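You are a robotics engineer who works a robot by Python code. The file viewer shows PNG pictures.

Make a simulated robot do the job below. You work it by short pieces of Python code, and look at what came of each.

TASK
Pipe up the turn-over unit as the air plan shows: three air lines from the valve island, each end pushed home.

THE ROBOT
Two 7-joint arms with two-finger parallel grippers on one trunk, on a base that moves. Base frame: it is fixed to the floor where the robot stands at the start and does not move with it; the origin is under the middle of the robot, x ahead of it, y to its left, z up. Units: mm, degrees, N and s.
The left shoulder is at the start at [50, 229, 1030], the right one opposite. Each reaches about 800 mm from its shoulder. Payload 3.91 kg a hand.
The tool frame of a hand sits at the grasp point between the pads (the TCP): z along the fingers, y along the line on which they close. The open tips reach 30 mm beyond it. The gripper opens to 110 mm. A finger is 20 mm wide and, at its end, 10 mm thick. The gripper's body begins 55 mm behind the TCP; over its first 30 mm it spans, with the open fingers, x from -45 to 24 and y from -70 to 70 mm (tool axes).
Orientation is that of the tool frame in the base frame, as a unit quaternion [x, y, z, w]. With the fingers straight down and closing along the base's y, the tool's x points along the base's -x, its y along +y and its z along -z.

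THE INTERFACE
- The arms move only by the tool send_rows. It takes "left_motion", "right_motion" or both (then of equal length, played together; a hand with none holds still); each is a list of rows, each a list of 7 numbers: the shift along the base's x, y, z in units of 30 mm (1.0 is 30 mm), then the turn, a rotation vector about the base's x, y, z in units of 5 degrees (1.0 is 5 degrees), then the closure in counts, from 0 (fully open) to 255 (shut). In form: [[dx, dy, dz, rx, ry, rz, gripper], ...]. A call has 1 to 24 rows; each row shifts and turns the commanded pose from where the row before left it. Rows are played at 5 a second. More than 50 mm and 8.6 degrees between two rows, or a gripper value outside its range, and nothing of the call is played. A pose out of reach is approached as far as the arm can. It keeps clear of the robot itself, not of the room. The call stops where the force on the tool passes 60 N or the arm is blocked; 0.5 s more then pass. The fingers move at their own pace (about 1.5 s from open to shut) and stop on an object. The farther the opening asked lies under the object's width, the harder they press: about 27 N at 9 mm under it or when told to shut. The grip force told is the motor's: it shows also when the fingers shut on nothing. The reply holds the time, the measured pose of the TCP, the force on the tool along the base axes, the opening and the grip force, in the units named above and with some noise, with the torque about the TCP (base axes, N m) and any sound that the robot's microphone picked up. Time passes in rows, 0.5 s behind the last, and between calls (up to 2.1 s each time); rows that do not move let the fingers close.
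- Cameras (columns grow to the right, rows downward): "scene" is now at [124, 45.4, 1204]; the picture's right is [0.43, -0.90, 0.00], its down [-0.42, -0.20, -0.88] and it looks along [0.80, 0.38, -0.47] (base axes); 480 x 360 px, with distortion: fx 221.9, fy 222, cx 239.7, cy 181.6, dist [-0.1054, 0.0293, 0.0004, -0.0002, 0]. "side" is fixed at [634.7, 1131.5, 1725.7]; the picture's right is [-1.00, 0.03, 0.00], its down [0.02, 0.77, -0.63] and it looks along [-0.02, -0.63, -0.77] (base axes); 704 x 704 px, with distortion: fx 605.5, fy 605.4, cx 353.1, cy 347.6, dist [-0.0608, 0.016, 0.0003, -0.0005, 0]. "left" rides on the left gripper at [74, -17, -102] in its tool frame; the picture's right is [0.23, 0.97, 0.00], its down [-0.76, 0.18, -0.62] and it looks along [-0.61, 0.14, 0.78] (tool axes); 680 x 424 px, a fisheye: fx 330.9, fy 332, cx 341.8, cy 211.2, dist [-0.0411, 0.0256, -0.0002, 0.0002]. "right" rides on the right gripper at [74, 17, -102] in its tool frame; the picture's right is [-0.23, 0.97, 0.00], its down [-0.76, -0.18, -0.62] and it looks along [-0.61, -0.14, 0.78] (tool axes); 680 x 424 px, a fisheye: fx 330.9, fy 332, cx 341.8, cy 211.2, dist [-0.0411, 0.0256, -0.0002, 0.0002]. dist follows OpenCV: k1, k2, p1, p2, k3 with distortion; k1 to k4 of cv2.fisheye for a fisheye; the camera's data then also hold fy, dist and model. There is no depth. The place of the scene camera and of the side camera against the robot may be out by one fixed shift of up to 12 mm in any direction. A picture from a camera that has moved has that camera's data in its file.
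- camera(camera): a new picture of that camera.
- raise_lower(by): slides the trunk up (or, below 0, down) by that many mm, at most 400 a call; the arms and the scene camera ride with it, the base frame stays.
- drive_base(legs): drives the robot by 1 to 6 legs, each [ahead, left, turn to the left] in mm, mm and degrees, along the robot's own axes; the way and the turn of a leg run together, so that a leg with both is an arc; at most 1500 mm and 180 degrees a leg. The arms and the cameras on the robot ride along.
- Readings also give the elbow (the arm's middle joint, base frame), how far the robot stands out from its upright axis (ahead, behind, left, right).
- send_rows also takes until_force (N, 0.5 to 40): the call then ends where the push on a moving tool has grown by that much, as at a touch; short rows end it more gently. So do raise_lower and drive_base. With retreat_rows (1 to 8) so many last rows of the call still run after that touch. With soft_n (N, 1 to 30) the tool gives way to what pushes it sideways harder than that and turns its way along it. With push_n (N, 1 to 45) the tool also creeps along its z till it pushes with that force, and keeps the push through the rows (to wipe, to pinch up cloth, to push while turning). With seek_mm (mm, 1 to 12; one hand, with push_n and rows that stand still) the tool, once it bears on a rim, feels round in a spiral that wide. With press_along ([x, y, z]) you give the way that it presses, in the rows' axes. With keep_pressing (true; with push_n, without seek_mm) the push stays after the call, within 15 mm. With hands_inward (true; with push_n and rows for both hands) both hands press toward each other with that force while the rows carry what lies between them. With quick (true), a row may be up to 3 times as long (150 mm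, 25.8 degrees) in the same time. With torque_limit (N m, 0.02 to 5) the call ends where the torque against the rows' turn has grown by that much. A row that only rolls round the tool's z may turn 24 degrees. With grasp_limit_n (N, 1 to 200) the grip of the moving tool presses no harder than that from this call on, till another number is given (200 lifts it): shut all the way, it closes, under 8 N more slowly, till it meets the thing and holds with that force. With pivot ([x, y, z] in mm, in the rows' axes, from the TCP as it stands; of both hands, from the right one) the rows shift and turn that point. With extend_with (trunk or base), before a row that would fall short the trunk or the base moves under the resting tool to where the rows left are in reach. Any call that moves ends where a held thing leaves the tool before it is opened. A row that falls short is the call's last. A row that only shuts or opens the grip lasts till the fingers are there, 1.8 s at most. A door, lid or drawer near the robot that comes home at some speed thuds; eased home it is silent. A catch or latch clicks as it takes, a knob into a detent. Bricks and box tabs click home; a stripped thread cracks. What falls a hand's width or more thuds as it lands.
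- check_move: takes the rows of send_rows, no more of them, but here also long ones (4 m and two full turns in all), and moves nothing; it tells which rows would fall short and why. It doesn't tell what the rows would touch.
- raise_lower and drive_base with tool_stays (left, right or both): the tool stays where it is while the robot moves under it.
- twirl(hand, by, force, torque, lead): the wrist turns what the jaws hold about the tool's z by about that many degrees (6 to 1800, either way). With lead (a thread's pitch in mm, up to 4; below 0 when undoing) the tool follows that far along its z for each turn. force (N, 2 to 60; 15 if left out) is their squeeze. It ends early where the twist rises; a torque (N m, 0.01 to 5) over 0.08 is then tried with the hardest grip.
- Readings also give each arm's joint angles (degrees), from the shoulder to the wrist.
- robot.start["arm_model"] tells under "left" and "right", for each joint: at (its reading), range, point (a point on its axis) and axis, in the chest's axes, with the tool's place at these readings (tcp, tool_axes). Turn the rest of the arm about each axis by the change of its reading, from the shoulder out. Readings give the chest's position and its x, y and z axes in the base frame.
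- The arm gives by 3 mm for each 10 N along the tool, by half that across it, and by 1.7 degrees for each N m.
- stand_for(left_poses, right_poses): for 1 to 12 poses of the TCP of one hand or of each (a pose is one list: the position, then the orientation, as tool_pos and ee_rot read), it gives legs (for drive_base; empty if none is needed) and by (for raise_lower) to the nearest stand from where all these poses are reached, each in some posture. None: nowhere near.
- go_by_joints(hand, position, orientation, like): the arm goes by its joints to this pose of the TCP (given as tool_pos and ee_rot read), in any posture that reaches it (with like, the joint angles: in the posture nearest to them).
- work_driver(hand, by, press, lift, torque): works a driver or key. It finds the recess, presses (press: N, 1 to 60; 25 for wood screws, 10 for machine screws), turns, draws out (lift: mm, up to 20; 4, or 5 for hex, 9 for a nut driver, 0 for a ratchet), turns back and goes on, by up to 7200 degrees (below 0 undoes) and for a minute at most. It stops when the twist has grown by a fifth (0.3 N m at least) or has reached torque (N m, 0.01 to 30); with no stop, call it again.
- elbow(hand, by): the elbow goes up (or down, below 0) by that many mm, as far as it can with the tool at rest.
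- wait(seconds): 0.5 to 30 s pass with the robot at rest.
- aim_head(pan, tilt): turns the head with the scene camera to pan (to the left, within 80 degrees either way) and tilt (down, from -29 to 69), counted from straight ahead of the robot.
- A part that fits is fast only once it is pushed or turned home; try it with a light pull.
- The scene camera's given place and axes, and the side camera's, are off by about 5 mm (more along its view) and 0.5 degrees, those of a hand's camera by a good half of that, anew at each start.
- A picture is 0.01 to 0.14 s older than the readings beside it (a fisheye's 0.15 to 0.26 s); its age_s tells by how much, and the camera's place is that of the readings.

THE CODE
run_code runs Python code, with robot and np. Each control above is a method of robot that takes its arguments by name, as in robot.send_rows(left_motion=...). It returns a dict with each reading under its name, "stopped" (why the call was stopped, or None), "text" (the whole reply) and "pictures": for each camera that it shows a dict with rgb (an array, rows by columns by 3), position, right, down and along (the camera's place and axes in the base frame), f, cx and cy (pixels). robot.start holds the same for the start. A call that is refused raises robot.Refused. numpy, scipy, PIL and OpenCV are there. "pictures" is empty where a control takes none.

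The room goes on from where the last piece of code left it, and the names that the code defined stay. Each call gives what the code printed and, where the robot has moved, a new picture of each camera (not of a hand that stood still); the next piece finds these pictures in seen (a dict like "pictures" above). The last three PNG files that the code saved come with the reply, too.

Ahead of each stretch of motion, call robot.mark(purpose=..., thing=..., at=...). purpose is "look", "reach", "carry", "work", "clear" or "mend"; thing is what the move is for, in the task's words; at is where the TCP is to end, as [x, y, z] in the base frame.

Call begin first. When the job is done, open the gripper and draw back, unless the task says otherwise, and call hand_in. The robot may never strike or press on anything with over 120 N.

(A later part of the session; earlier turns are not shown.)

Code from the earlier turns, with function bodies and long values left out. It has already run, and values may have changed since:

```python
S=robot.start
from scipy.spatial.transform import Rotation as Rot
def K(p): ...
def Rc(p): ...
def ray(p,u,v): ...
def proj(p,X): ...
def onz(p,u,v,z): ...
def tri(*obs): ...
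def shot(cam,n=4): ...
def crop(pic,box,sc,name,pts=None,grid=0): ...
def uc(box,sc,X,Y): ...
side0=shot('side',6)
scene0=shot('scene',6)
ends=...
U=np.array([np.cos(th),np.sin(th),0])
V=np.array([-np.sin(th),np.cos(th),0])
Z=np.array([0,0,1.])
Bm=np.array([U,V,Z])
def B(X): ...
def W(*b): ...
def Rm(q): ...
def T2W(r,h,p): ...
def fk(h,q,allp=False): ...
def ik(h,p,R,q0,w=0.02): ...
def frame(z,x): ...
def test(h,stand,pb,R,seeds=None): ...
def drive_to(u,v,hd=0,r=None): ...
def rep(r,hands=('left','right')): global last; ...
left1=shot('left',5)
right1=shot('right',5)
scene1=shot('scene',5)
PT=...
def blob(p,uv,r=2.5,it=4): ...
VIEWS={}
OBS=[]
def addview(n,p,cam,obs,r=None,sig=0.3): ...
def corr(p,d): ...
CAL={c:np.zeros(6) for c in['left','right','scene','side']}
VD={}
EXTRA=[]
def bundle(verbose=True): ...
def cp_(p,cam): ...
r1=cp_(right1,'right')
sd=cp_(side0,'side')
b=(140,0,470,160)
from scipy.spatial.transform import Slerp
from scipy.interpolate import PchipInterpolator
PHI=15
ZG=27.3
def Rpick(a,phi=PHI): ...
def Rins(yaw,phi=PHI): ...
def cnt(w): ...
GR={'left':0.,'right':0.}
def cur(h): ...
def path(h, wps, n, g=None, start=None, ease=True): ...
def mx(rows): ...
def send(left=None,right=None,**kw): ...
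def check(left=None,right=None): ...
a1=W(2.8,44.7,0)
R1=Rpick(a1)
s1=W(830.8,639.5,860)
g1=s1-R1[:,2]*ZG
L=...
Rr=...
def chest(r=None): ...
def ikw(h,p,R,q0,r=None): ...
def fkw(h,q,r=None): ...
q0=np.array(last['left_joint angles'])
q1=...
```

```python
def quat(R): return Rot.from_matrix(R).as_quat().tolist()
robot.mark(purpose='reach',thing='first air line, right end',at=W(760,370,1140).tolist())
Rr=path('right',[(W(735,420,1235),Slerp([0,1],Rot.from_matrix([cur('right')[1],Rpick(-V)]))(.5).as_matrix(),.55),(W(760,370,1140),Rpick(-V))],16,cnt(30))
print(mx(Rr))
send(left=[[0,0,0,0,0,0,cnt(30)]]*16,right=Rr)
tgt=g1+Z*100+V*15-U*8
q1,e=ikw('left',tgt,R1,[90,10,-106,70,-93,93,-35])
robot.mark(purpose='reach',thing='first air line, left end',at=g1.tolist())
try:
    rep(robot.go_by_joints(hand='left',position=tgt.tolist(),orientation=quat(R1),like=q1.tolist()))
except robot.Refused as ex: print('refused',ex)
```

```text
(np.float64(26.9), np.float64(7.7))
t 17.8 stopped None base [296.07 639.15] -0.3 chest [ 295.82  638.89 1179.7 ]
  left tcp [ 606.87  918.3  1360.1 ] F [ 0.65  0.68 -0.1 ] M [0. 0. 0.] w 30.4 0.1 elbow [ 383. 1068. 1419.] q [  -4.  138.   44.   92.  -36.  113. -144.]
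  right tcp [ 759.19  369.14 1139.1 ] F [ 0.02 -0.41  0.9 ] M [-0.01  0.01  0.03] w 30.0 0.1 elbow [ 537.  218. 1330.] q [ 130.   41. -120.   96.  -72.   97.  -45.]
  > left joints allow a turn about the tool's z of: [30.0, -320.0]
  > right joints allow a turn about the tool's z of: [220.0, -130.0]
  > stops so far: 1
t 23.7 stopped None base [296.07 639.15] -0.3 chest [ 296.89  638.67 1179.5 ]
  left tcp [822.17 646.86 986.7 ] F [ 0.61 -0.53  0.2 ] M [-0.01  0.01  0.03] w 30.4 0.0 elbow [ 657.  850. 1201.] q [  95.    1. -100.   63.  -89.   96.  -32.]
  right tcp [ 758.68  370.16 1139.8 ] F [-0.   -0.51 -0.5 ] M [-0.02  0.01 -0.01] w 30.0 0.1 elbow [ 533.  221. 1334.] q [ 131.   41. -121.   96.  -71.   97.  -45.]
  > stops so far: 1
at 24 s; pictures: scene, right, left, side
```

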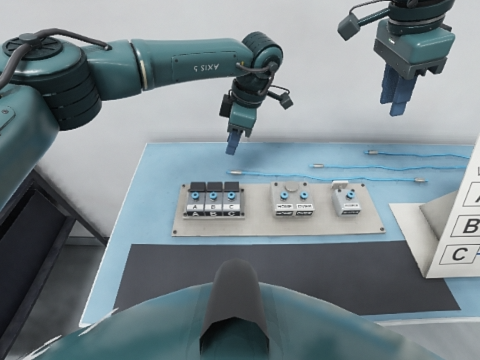

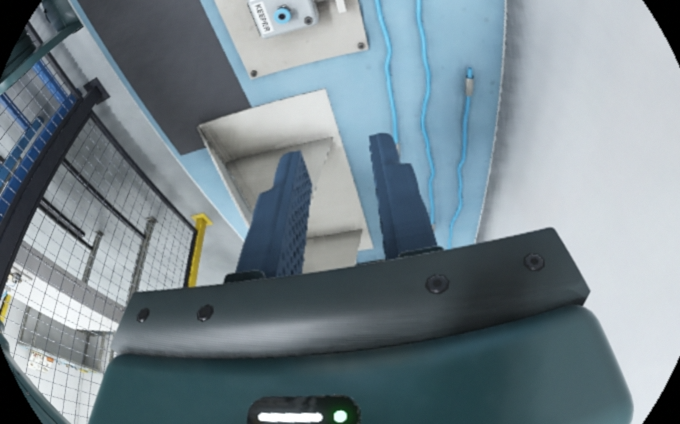

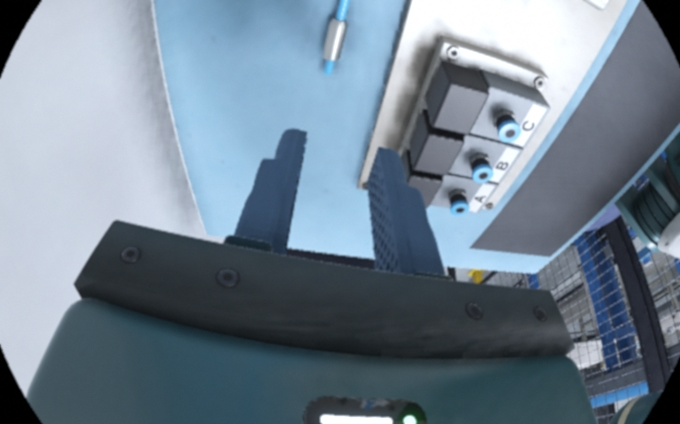

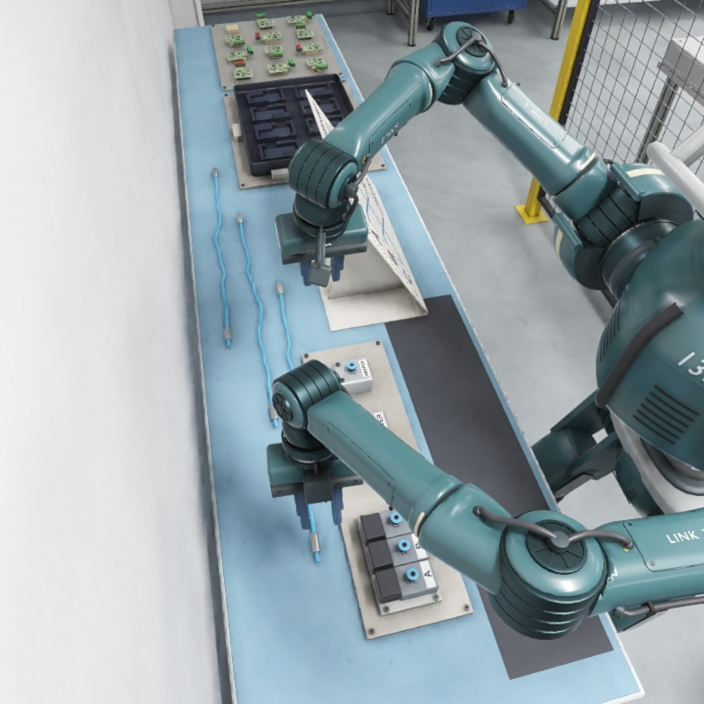

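```python
left2=shot('left',4); right2=shot('right',4)
l2=cp_(left2,'left'); r2=cp_(right2,'right')
crop(left2,(420,30,560,220),6,'a.png',pts=proj(l2,list(PT.values())),grid=10)
crop(right2,(235,0,385,90),8,'b.png',pts=proj(r2,list(PT.values())),grid=10)
crop(left2,(305,0,375,85),12,'c.png',grid=5)
```

```text
at 24 s; pictures: a.png, b.png, c.png
```

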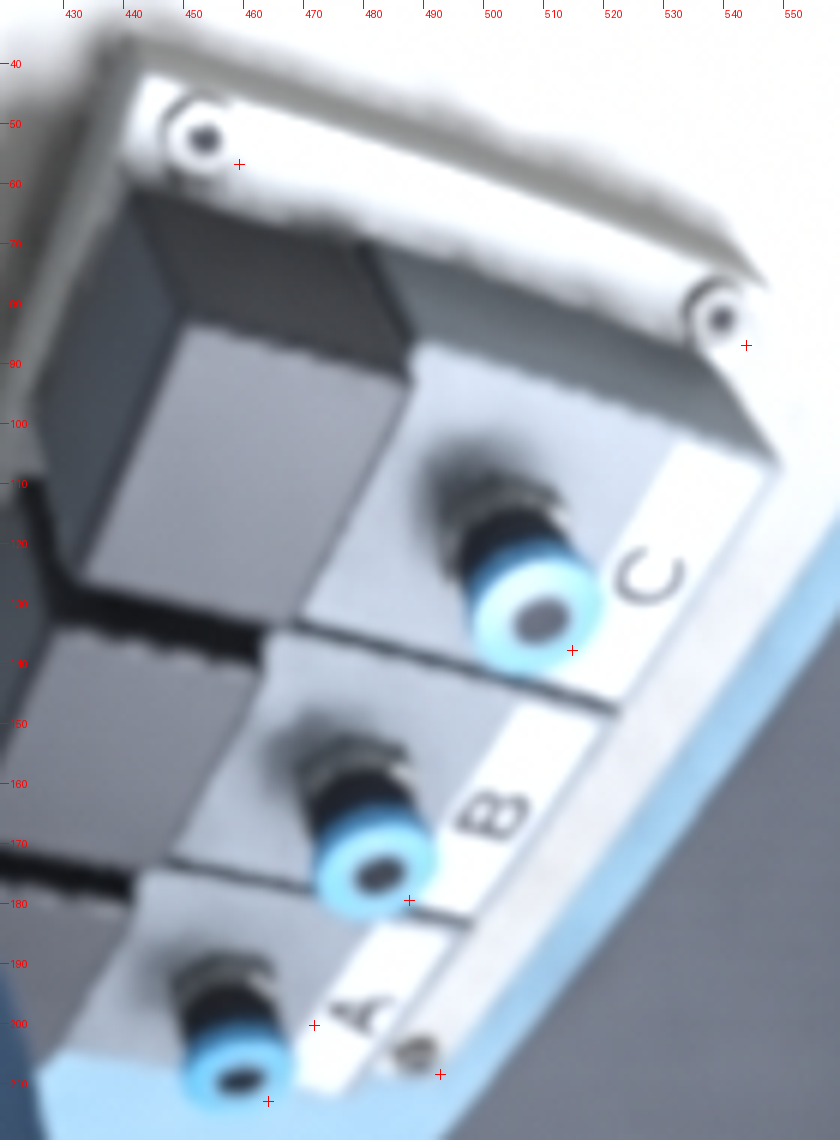

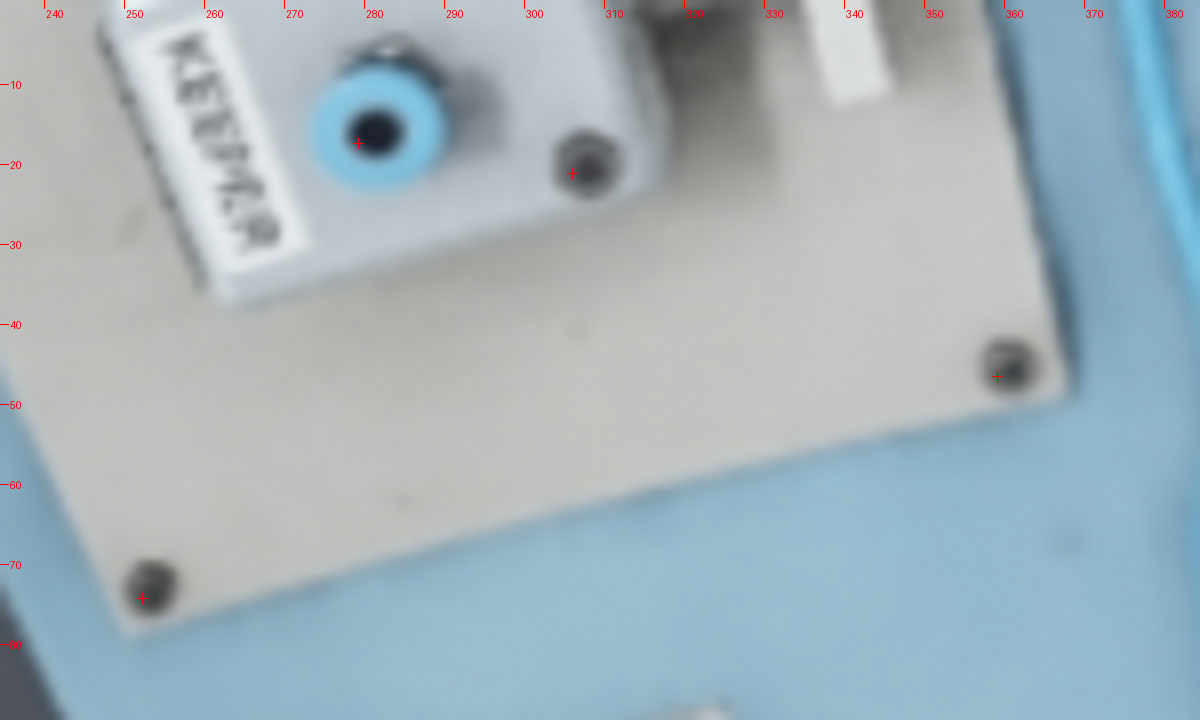

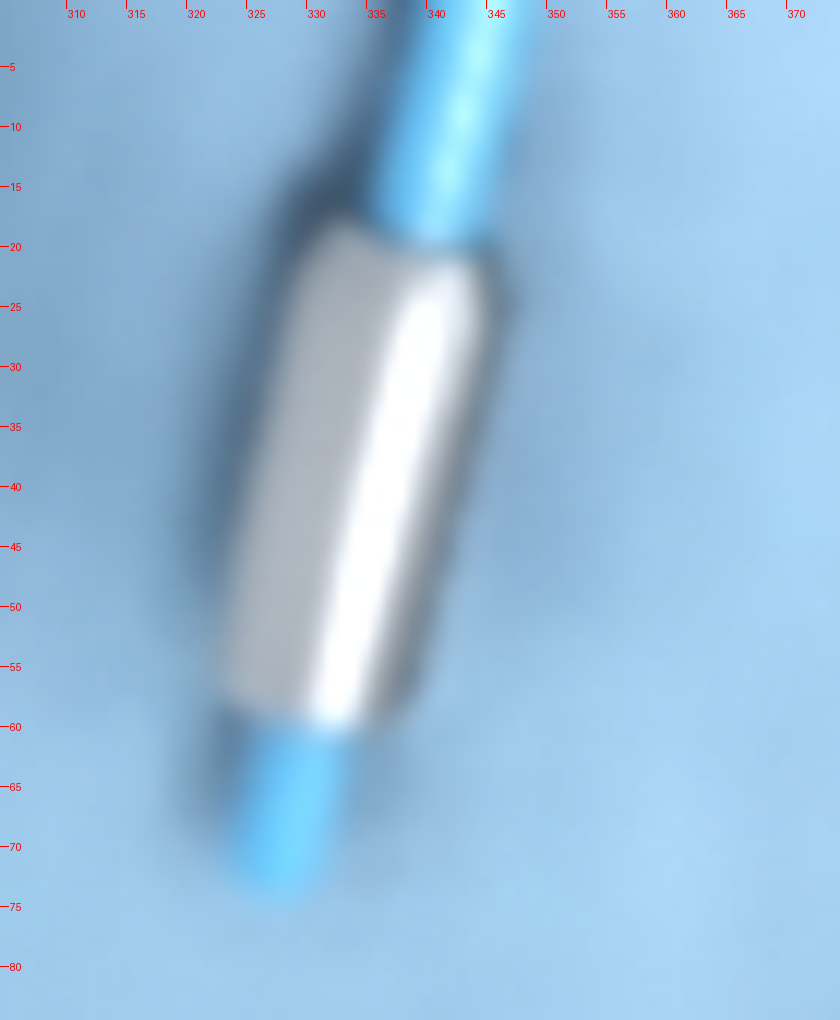

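```python
b=(420,30,560,220)
addview('l2',left2,'left',{k:uc(b,6,*v) for k,v in {'C':(541,621),'B':(380,875),'A':(240,1081),'v2':(203,140),'v1':(722,319)}.items()},None,0.4)
b=(235,0,385,90)
addview('r2',right2,'right',{k:uc(b,8,*v) for k,v in {'K':(376,133),'k2':(588,166),'s1':(152,588),'s2':(1011,369)}.items()},None,0.4)
bundle()
l2=cp_(left2,'left'); sd=cp_(side0,'side'); r1=cp_(right1,'right')
for q,s_,a_ in zip([(327.3,73.3),(330.3,57.5),(338,21)],ends['1a'],[(1141,444),(1103,448),(1022,457)]):
    print(B(onz(l2,*q,862)),B(onz(sd,*s_,862)),B(tri((l2,*q),(sd,*s_),(r1,*uc((140,0),4.5,*a_)))[0]))
print('width',np.linalg.norm(onz(l2,325.3,40,862)-onz(l2,343.3,43.5,862)))
```

```text
A [716.53 732.84 911.36] [0.76 0.59 1.75]
B [716.58 691.76 911.36] [0.74 0.59 1.75]
C [716.74 650.62 911.36] [0.73 0.6  1.75]
H [716.86 529.84 911.71] [0.72 0.68 1.88]
K [717.18 372.33 912.12] [0.79 0.87 1.97]
O [717.01 483.88 911.71] [0.73 0.73 1.88]
k1 [738.12 389.46 897.68] [0.79 0.92 2.01]
k2 [738.24 355.3  897.01] [0.79 0.96 2.08]
s1 [650.48 295.58 860.97] [0.85 0.84 1.8 ]
s2 [784.35 295.4  860.97] [0.86 0.88 1.8 ]
s3 [649.29 778.52 860.97] [0.89 0.62 1.8 ]
s4 [783.32 778.71 860.96] [0.86 0.66 1.8 ]
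t1 [758.97 542.58 896.09] [0.73 0.69 1.88]
t2 [759.14 470.66 896.09] [0.74 0.75 1.88]
v1 [689.   624.76 873.72] [0.81 0.64 1.89]
v2 [758.69 625.37 873.01] [0.74 0.64 2.02]
v3 [688.49 758.5  873.01] [0.85 0.76 2.36]
v4 [758.37 758.54 872.91] [0.84 0.74 2.35]
left [ 2.34  1.72 -0.16 -0.07 -0.12 -0.1 ]
right [-0.02  0.65 -1.16 -0.25  0.02  0.17]
scene [ 3.28 -2.62  4.05 -0.16  0.29 -0.21]
side [-7.22  4.39  5.29 -0.02 -0.    0.13]
r1 rms 0.08 max 0.14 [ 0.03  0.24  0.06 -0.06  0.    0.02]
l1 rms 0.07 max 0.14 [-0.   -0.04 -0.    0.    0.01 -0.01]
c1 rms 0.08 max 0.21 [ 0.01 -0.2   0.03  0.05  0.01  0.01]
sd rms 0.03 max 0.09 [-0.  0.  0. -0. -0.  0.]
l0 rms 0.12 max 0.21 [-0.17 -0.04  0.03  0.01 -0.06 -0.02]
c0 rms 0.18 max 0.34 [ 0.01  0.19 -0.02 -0.06 -0.   -0.02]
l2 rms 0.09 max 0.19 [ 0.3   0.18 -0.03 -0.02  0.03  0.01]
r2 rms 0.06 max 0.09 [-0.04 -0.2  -0.11  0.04 -0.   -0.  ]
[835.77 666.62 862.  ] [835.99 670.34 862.  ] [835.52 669.45 857.28]
[835.44 653.53 862.  ] [834.89 655.58 862.  ] [834.52 655.2  858.28]
[834.42 625.36 862.  ] [833.36 625.8  862.  ] [832.75 625.57 858.41]
width 12.091083477876412
at 24 s; pictures: none, as the robot has not moved
```

```python
a1=W(2.3,44,0); R1=Rpick(a1); s1=W(834,639.5,859.5); g1=s1-R1[:,2]*ZG
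send(left=path('left',[(g1+Z*16,R1)],7))
left3=shot('left',4); l3=cp_(left3,'left')
crop(left3,(260,70,420,200),7,'a.png',grid=10,pts=proj(l3,[s1,s1+a1/44*15,s1-a1/44*15,s1+a1/44*30]))
crop(left3,(440,110,640,300),5.5,'b.png',grid=10,pts=proj(l3,list(PT.values())))
```

```text
t 25.5 stopped None base [296.07 639.15] -0.3 chest [ 296.99  638.65 1179.5 ]
  left tcp [831.75 632.68 900.  ] F [-0.43 -0.12 -0.2 ] M [-0.04 -0.   -0.03] w 30.4 0.0 elbow [ 653.  819. 1151.] q [  86.   -5. -104.   51.  -93.   89.  -35.]
  > left joints allow a turn about the tool's z of: [130.0, -210.0]
  > stops so far: 1
at 25 s; pictures: scene, left, side, a.png, b.png
```

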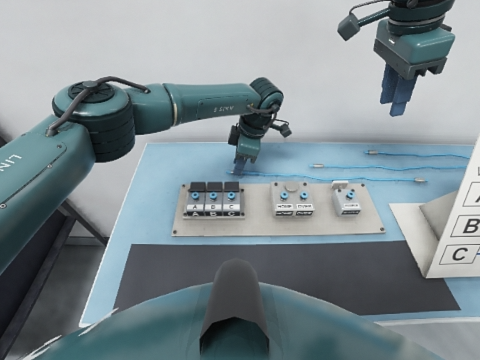

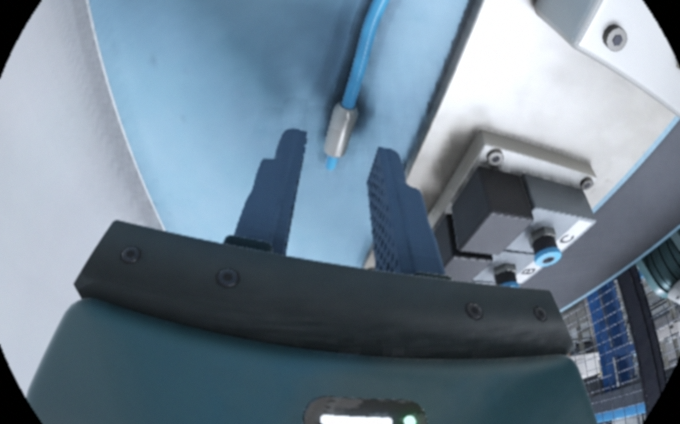

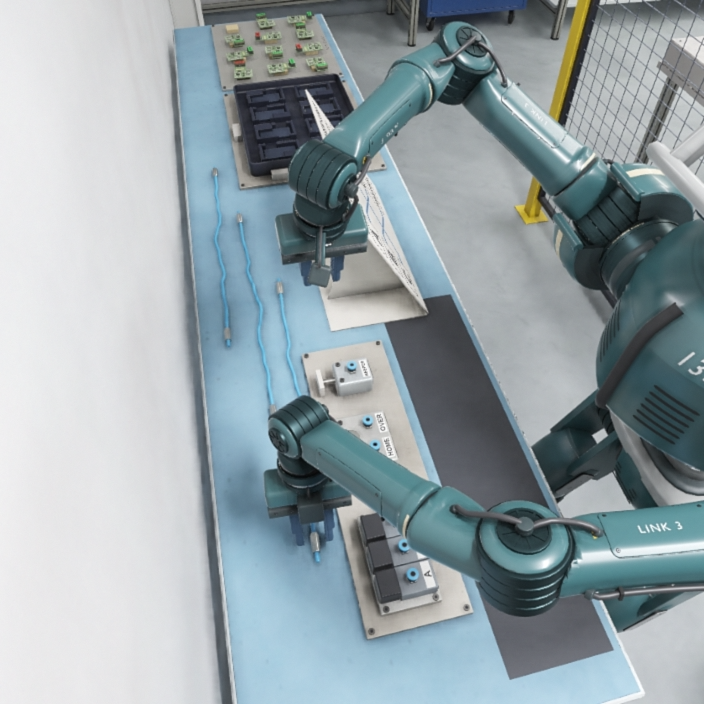

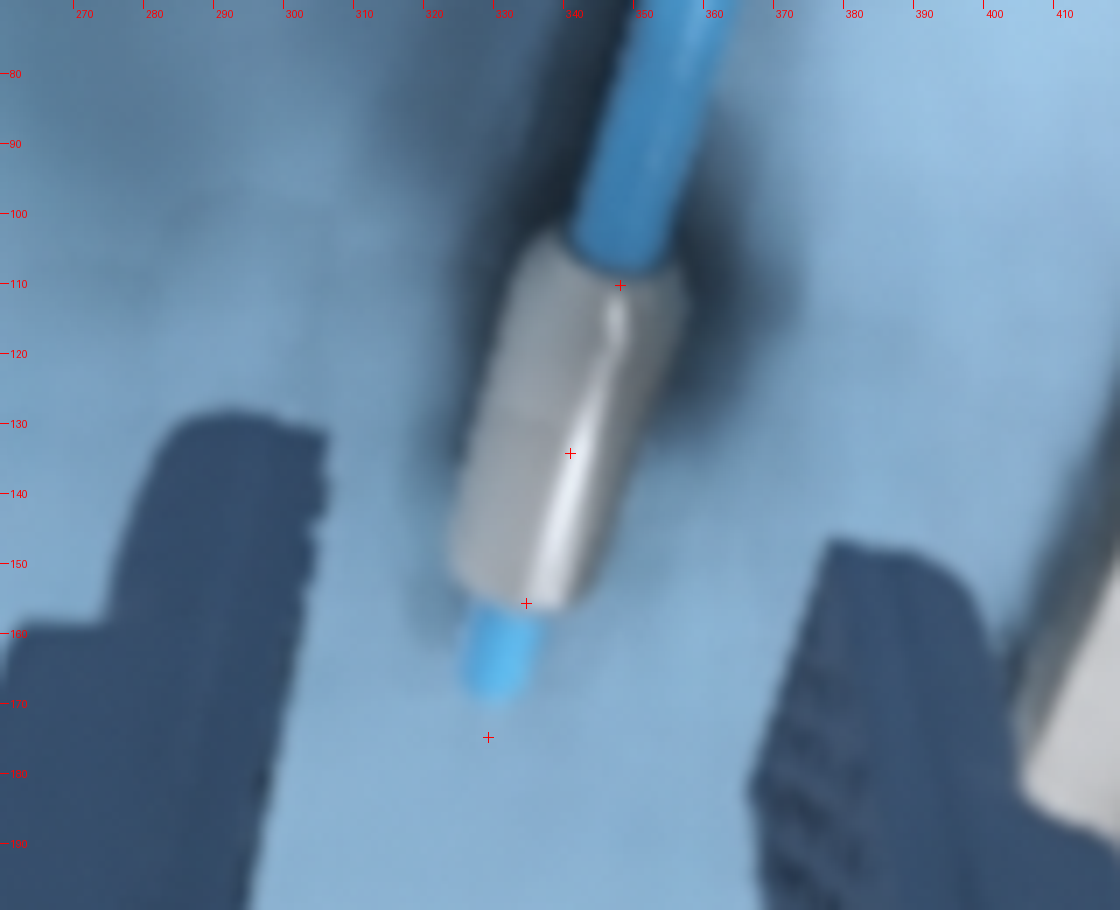

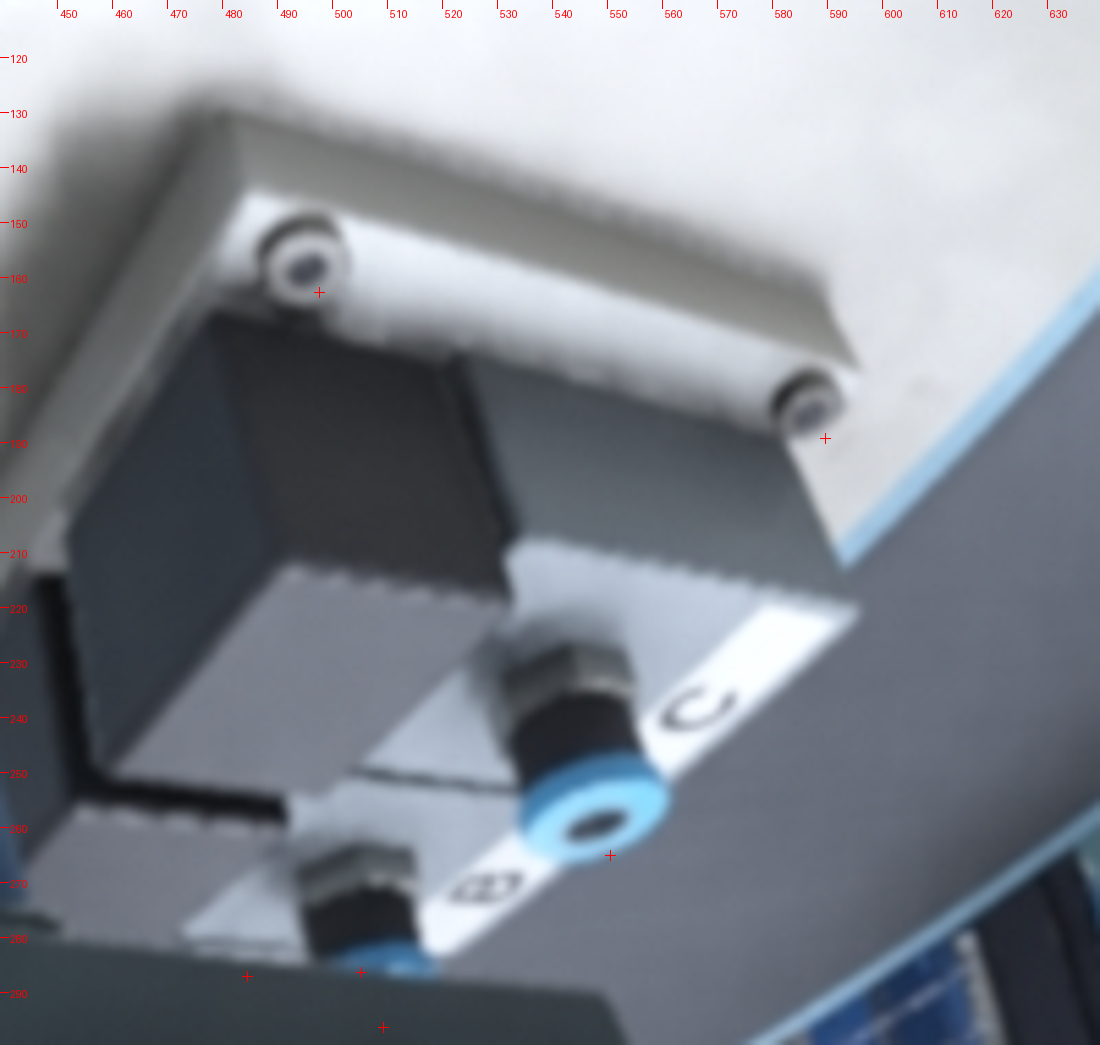

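```python
b=(440,110,640,300)
addview('l3',left3,'left',{k:uc(b,5.5,*v) for k,v in {'C':(596,826),'v2':(308,269),'v1':(811,411)}.items()},None,0.4)
OBS.append(('l3','t1',np.array(blob(left3,(617,40),5)),0.5))
bundle()
def vw(n): return corr(VIEWS[n][0],CAL[VIEWS[n][1]]+VD[n])
l3=vw('l3'); l2=vw('l2'); sd=vw('sd')
b=(260,70)
for q3,q,s_ in zip([(494,688),(522,580),(622,262)],[(327.3,73.3),(330.3,57.5),(338,21)],ends['1a']):
    print(B(tri((l3,*uc(b,7,*q3)),(l2,*q),(sd,*s_))[0]),B(onz(l3,*uc(b,7,*q3),857)))
print(B(fkw('left',last['left_joint angles'])[0]),B(last['left_tool_pos']),B(g1+Z*16))
print(np.degrees(Rot.from_matrix(cur('left')[1]@R1.T).as_rotvec()))
print(B(left3['position']),B(T2W(last,'left',[74,-17,-102])))
```

```text
A [716.59 732.89 910.05] [0.7  0.55 1.7 ]
B [716.61 691.73 910.06] [0.69 0.55 1.7 ]
C [716.86 650.51 910.03] [0.67 0.56 1.7 ]
H [716.82 529.66 910.75] [0.69 0.67 1.82]
K [717.06 372.07 911.33] [0.77 0.87 1.92]
O [716.95 483.64 910.75] [0.7  0.72 1.82]
k1 [738.05 389.22 896.89] [0.77 0.92 1.95]
k2 [738.15 355.07 896.28] [0.77 0.96 2.02]
s1 [650.29 295.25 860.1 ] [0.83 0.84 1.75]
s2 [784.3  295.06 860.1 ] [0.84 0.88 1.75]
s3 [649.24 778.72 860.1 ] [0.81 0.58 1.75]
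s4 [783.44 778.84 860.09] [0.8  0.6  1.75]
t1 [758.82 542.63 895.71] [0.68 0.67 1.77]
t2 [759.07 470.69 895.7 ] [0.7  0.74 1.77]
v1 [688.94 624.52 871.86] [0.76 0.58 1.79]
v2 [758.9 625.1 871.8] [0.69 0.6  1.81]
v3 [688.48 758.58 871.8 ] [0.78 0.73 2.32]
v4 [758.48 758.64 871.86] [0.77 0.7  2.31]
left [ 2.08  1.72 -0.84 -0.07 -0.08 -0.09]
right [-0.14  0.41 -0.76 -0.25  0.02  0.18]
scene [ 3.52 -1.63  4.12 -0.13  0.27 -0.22]
side [-7.83  5.06  4.98  0.01  0.03  0.14]
r1 rms 0.1 max 0.22 [ 0.01  0.22  0.06 -0.06 -0.    0.02]
l1 rms 0.07 max 0.13 [ 0.14 -0.04  0.03 -0.    0.03  0.01]
c1 rms 0.1 max 0.29 [-0.   -0.22  0.03  0.06  0.    0.01]
sd rms 0.06 max 0.19 [-0.  0.  0.  0.  0.  0.]
l0 rms 0.14 max 0.21 [-0.25 -0.17  0.1   0.05 -0.11 -0.02]
c0 rms 0.2 max 0.39 [ 0.02  0.21 -0.01 -0.07  0.   -0.02]
l2 rms 0.2 max 0.4 [ 0.06 -0.43  0.31  0.03 -0.   -0.03]
r2 rms 0.06 max 0.1 [-0.02 -0.19 -0.09  0.04  0.   -0.  ]
l3 rms 0.25 max 0.47 [ 0.16  0.97 -0.52 -0.09  0.06  0.03]
[835.82 668.75 856.56] [835.33 668.01 857.  ]
[835.25 654.57 858.48] [834.93 655.9  857.  ]
[833.71 624.97 858.73] [832.87 625.28 857.  ]
[832.9  632.42 901.86] [831.75 632.68 900.  ] [833.63 632.44 901.87]
[-0.18  0.04 -0.19]
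[845.73 535.47 981.8 ] [843.4  534.24 979.64]
at 25 s; pictures: none, as the robot has not moved
```

```python
def row(h,d,g=None,rot=(0,0,0)): return [*(np.array(d,float)/30),*(np.array(rot,float)/5),GR[h] if g is None else g]
CAMOFF={'left':np.array([74,-17,-102.]),'right':np.array([74,17,-102.])}
RCT={h:Rm(S[h+'_ee_rot']).T@Rc(S['pictures'][h]) for h in('left','right')}
print(RCT['left'].T,RCT['right'].T)
def tcpcam(p,h):
    R=Rc(p)@np.linalg.inv(RCT[h]); R=Rot.from_matrix(R).as_matrix(); return np.array(p['position'])-R@CAMOFF[h],R
rows=[row('left',-Z*4-V*0.5)]*3+[row('left',-Z*0.8)]*16+[row('left',Z*0.8)]
r=send(left=rows,until_force=3,retreat_rows=1)
p=shot('left',3); print(B(tcpcam(p,'left')[0]))
crop(p,(260,90,420,220),7,'a.png',grid=10)
```

```text
[[ 0.23  0.97 -0.  ]
 [-0.76  0.18 -0.62]
 [-0.61  0.14  0.78]] [[-0.23  0.97  0.  ]
 [-0.76 -0.18 -0.62]
 [-0.61 -0.14  0.78]]
t 29.8 stopped None base [296.07 639.15] -0.3 chest [ 296.99  638.65 1179.5 ]
  left tcp [835.21 630.65 881.5 ] F [-0.2   0.04  0.2 ] M [0.01 0.01 0.01] w 30.4 0.1 elbow [ 650.  809. 1143.] q [  84.   -6. -105.   49.  -94.   87.  -36.]
  > left joints allow a turn about the tool's z of: [130.0, -210.0]
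  > a touch in row 17; it went on from row 20
  > stops so far: 1
[834.46 632.1  882.55]
at 30 s; pictures: scene, left, side, a.png
```

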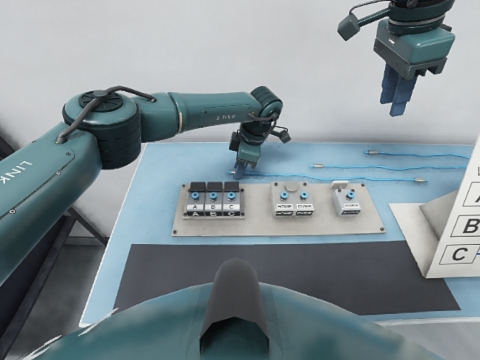

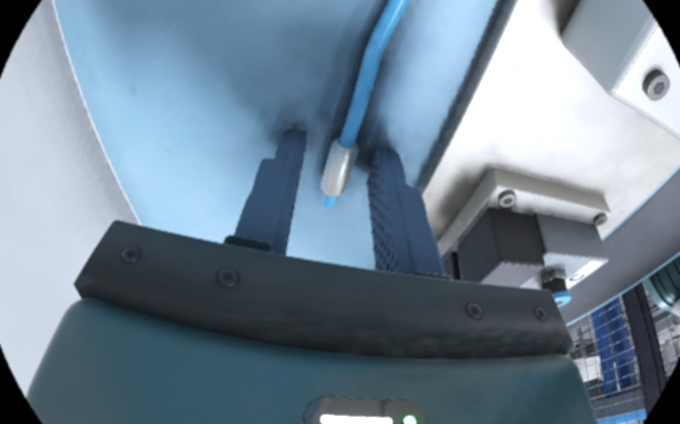

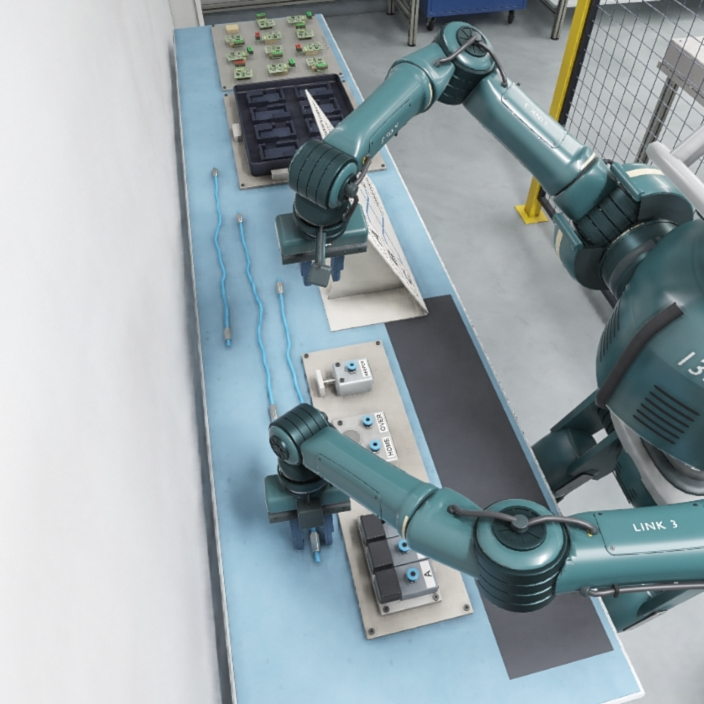

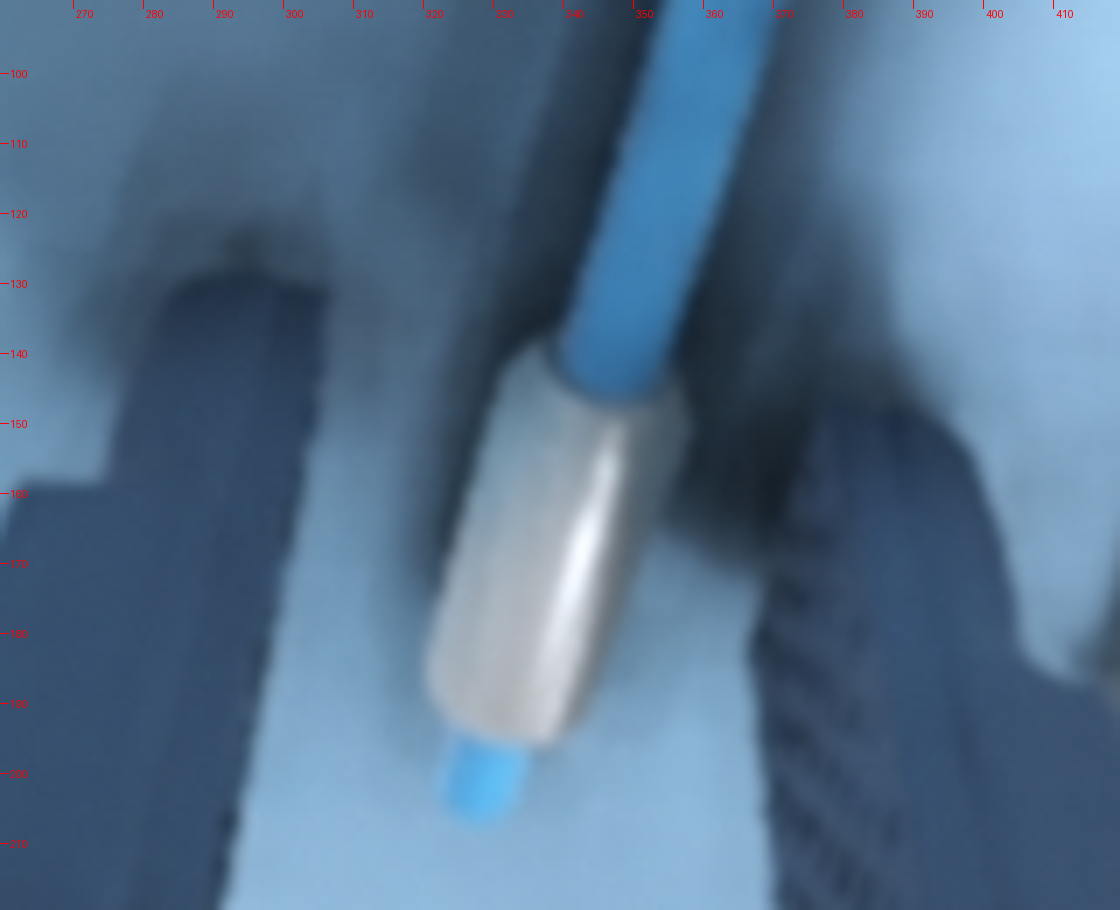

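```python
EXTRA.append(lambda P,C: 0.0)
r=send(left=[row('left',[0,0,0],255)])
pg=shot('left',3); crop(pg,(260,90,420,220),7,'a.png',grid=10)
```

```text
t 30.6 stopped None base [296.07 639.15] -0.3 chest [ 296.89  638.67 1179.5 ]
  left tcp [835.33 630.73 881.9 ] F [ 0.06 -0.22  0.6 ] M [-0.02 -0.01  0.01] w 10.4 27.1 elbow [ 650.  809. 1143.] q [  84.   -6. -105.   48.  -94.   87.  -36.]
  > left_mean force: [-0.32, -0.15, 0.06]
  > right_mean force: [-0.03, -0.15, 0.39]
  > left joints allow a turn about the tool's z of: [130.0, -210.0]
  > stops so far: 1
at 31 s; pictures: scene, left, side, a.png
```

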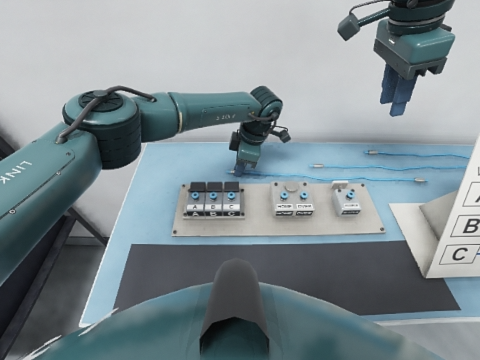

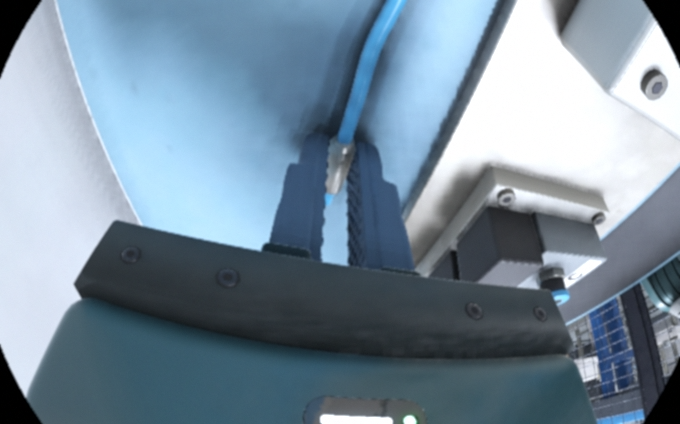

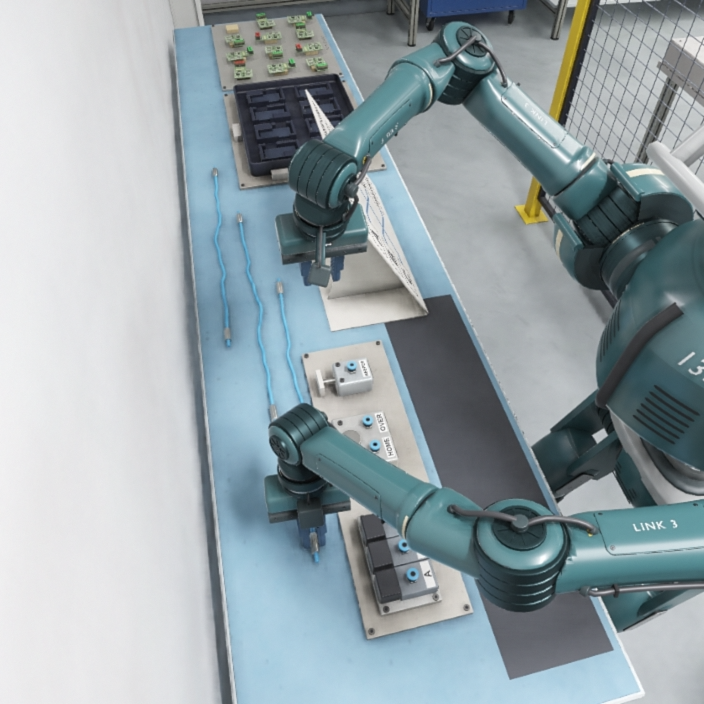

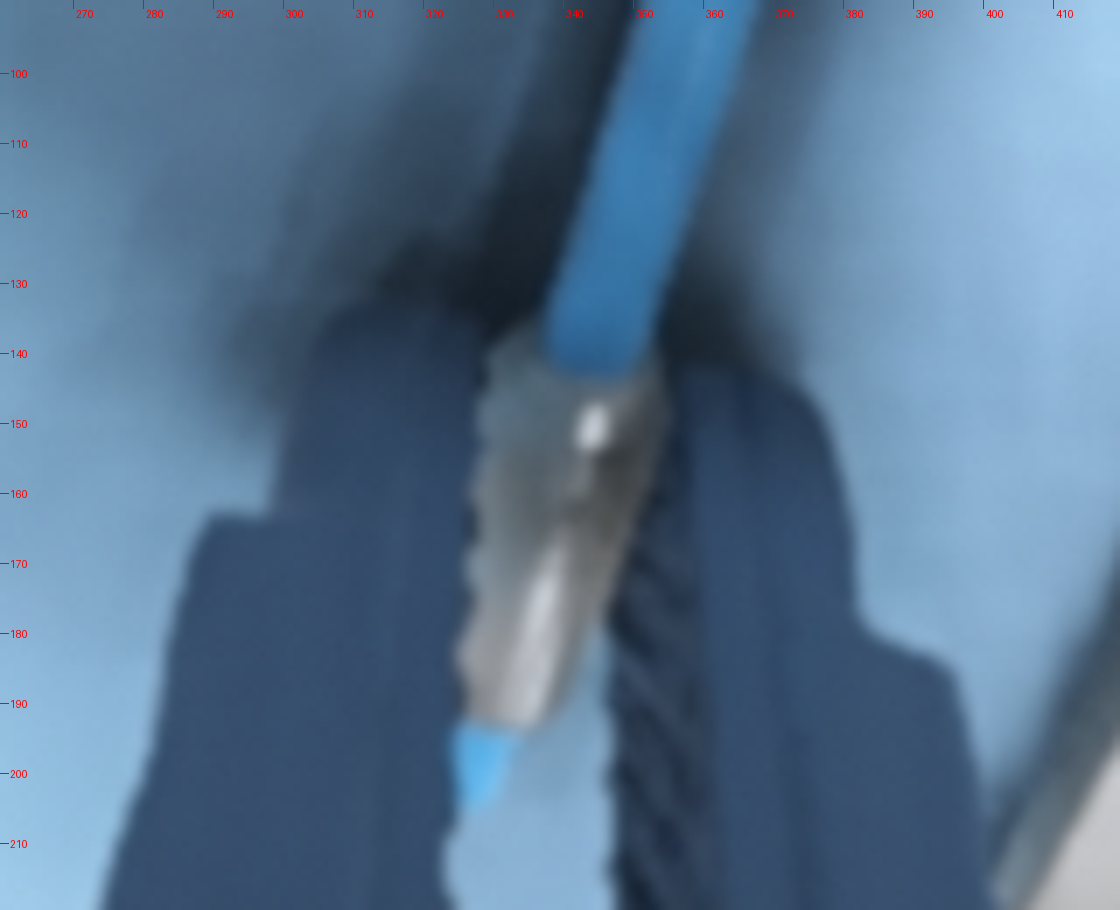

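```python
def predict(h,rows,every=4):
    p,R=cur(h); q=np.array(last[h+'_joint angles'],float)
    for i,r_ in enumerate(rows):
        p=p+np.array(r_[:3])*30; R=Rot.from_rotvec(np.radians(np.array(r_[3:6])*5)).as_matrix()@R
        q,e=ikw(h,p,R,q)
        if i%every==every-1 or i==len(rows)-1:
            P=fkw(h,q)[2]; print(h,i+1,'tcp',B(p).round(),'elbow',B(P[3]).round(),'wrist',B(P[5]).round(),q.round(),round(e,1))
pl,Rl=cur('left')
L=path('left',[(pl+W(10,25,22),None,.12),(W(885,850,912),None,.56),(W(885,1030,912),Rpick(V))],24)
Rr=path('right',[(W(765,385,1125),None,.35),(W(835,505,985),Rpick(-V))],24)
print(mx(L),mx(Rr)); predict('left',L,6); predict('right',Rr,6)
print(robot.check_move(left_motion=L,right_motion=Rr)['text'])
```

```text
(np.float64(26.1), np.float64(0.3)) (np.float64(16.7), np.float64(0.0))
left 6 tcp [851. 684. 907.] elbow [ 658.  857. 1159.] wrist [ 849.  635. 1090.] [  87.    2. -105.   55.  -93.   88.  -38.] 0.0
left 12 tcp [880. 823. 912.] elbow [ 647.  953. 1169.] wrist [ 878.  775. 1095.] [  89.   20. -106.   62.  -95.   85.  -49.] 0.0
left 18 tcp [892. 948. 912.] elbow [ 623. 1013. 1170.] wrist [ 891.  899. 1096.] [  89.   32. -107.   59.  -95.   82.  -62.] 0.0
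left 24 tcp [ 885. 1030.  912.] elbow [ 602. 1047. 1170.] wrist [ 885.  981. 1096.] [  89.   39. -107.   57.  -95.   80.  -70.] 0.0
right 6 tcp [ 761.  376. 1134.] elbow [ 540.  222. 1333.] wrist [ 762.  425. 1317.] [ 130.   40. -121.   96.  -71.   96.  -44.] 0.0
right 12 tcp [ 773.  400. 1109.] elbow [ 560.  240. 1327.] wrist [ 773.  449. 1293.] [ 127.   36. -121.   94.  -71.   93.  -42.] 0.0
right 18 tcp [ 804.  453. 1046.] elbow [ 605.  289. 1301.] wrist [ 804.  503. 1230.] [ 117.   25. -121.   87.  -73.   86.  -38.] 0.0
right 24 tcp [835. 505. 985.] elbow [ 638.  347. 1262.] wrist [ 835.  554. 1169.] [ 108.   14. -121.   74.  -74.   82.  -38.] 0.0
every row is in reach
at 31 s; pictures: scene, side
```

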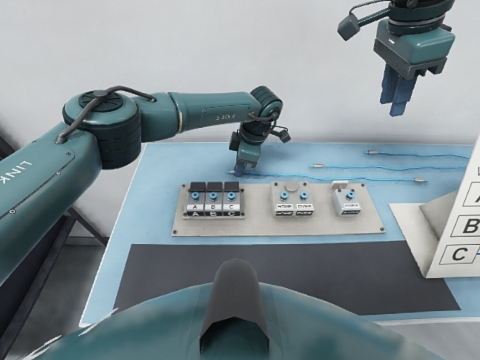

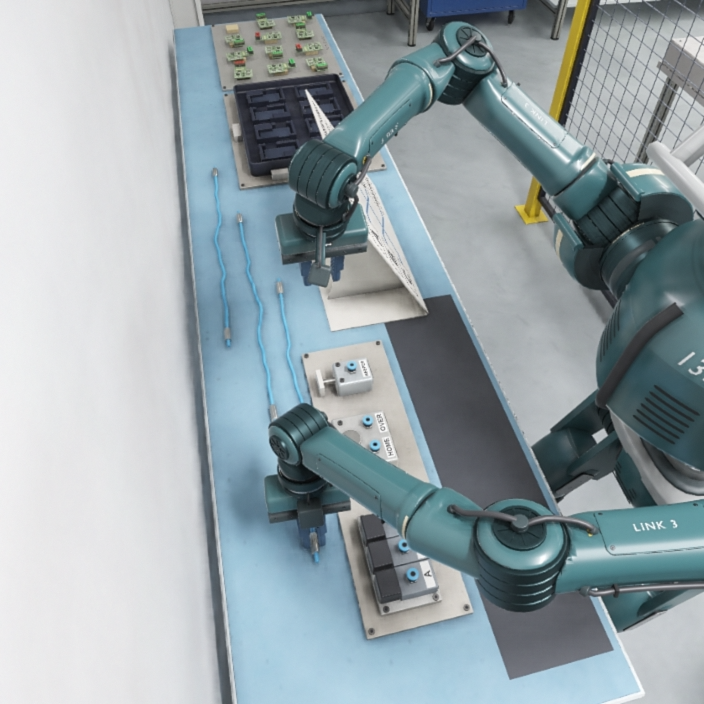

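```python
l1=vw('l1'); crop(left1,(300,60,470,200),7,'a.png',grid=10)
crop(scene0,(50,215,160,280),9,'b.png',grid=10)
for u in (965,985,1005,1025):
    print(u,proj(l1,[W(u,1150,0),W(u,1300,0)]).round(1).tolist(),proj(vw('c0'),[W(u,1150,0),W(u,1300,0)]).round(1).tolist())
```

```text
965 [[374.1, 92.4], [404.8, 100.2]] [[113.2, 258.3], [96.9, 253.8]]
985 [[373.0, 96.3], [403.6, 104.0]] [[115.1, 256.3], [98.8, 251.9]]
1005 [[371.9, 100.2], [402.4, 107.8]] [[117.0, 254.3], [100.8, 250.0]]
1025 [[370.8, 104.0], [401.1, 111.5]] [[118.8, 252.4], [102.7, 248.2]]
at 31 s; pictures: a.png, b.png
```

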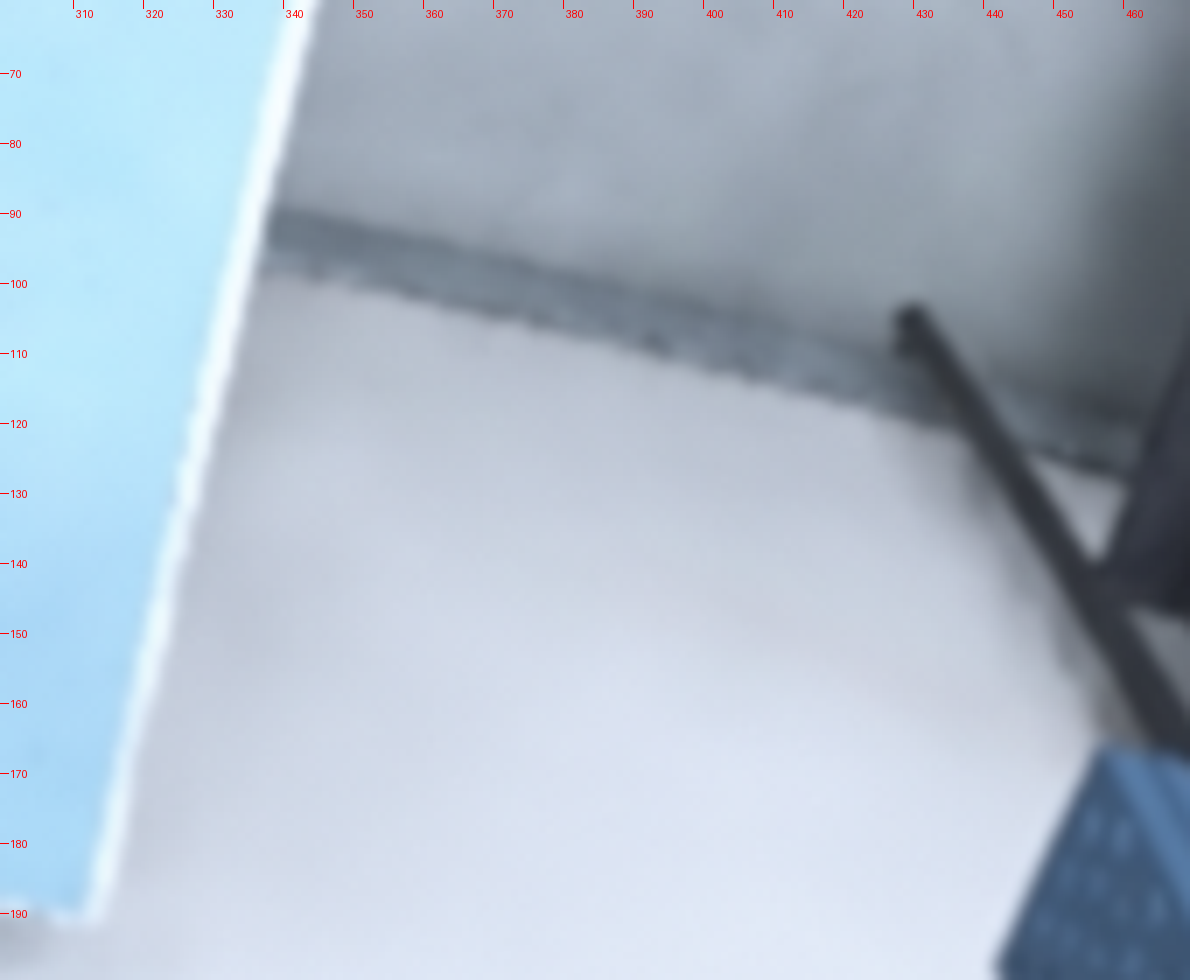

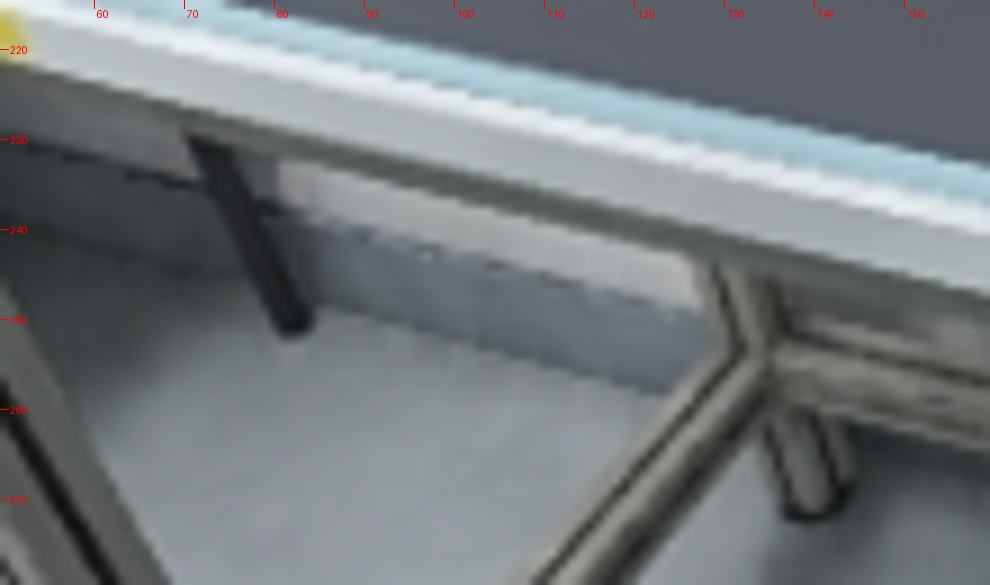

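```python
def path(h,wps,n,g=None,start=None,ease=True):
    p0,R0=start or cur(h)
    ps=[p0];Rs=[R0];fs=[0]
    for w in wps:
        ps.append(np.array(w[0],float));Rs.append(w[1] if w[1] is not None else Rs[-1]);fs.append(w[2] if len(w)>2 else 1)
    pi=PchipInterpolator(fs,B(np.array(ps))); sl=Slerp(fs,Rot.from_matrix(np.array(Rs)))
    t=np.linspace(0,1,n+1)
    if ease: t=0.5*t+0.5*(3*t**2-2*t**3)
    t=np.clip(t,0,1); P=pi(t)@Bm;Q=sl(t); rows=[]
    for i in range(n):
        gi=GR[h] if g is None else g
        rows.append([*((P[i+1]-P[i])/30),*(np.degrees((Q[i+1]*Q[i].inv()).as_rotvec())/5),gi])
    return np.array(rows).tolist()
L=path('left',[(pl+W(10,25,22),None,.12),(W(885,850,912),None,.56),(W(885,1030,912),Rpick(V))],24)
Rr=path('right',[(W(765,385,1125),None,.35),(W(835,505,985),Rpick(-V))],24)
robot.mark(purpose='carry',thing='first air line',at=W(885,1030,912).tolist())
r=send(L,Rr)
```

```text
t 35.9 stopped None base [296.07 639.15] -0.3 chest [ 296.97  638.56 1179.9 ]
  left tcp [ 883.57 1030.1   911.9 ] F [ 0.37 -0.18 -0.5 ] M [-0.01 -0.03  0.01] w 10.3 26.9 elbow [ 598. 1047. 1169.] q [  89.   40. -106.   58.  -96.   80.  -70.]
  right tcp [835.34 505.33 985.6 ] F [-0.57 -0.8  -0.8 ] M [-0.02  0.01  0.03] w 30.0 0.1 elbow [ 636.  351. 1259.] q [ 107.   14. -121.   74.  -75.   83.  -38.]
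  > left joints allow a turn about the tool's z of: [100.0, -240.0]
  > right joints allow a turn about the tool's z of: [210.0, -130.0]
  > stops so far: 1
at 36 s; pictures: scene, right, left, side
```

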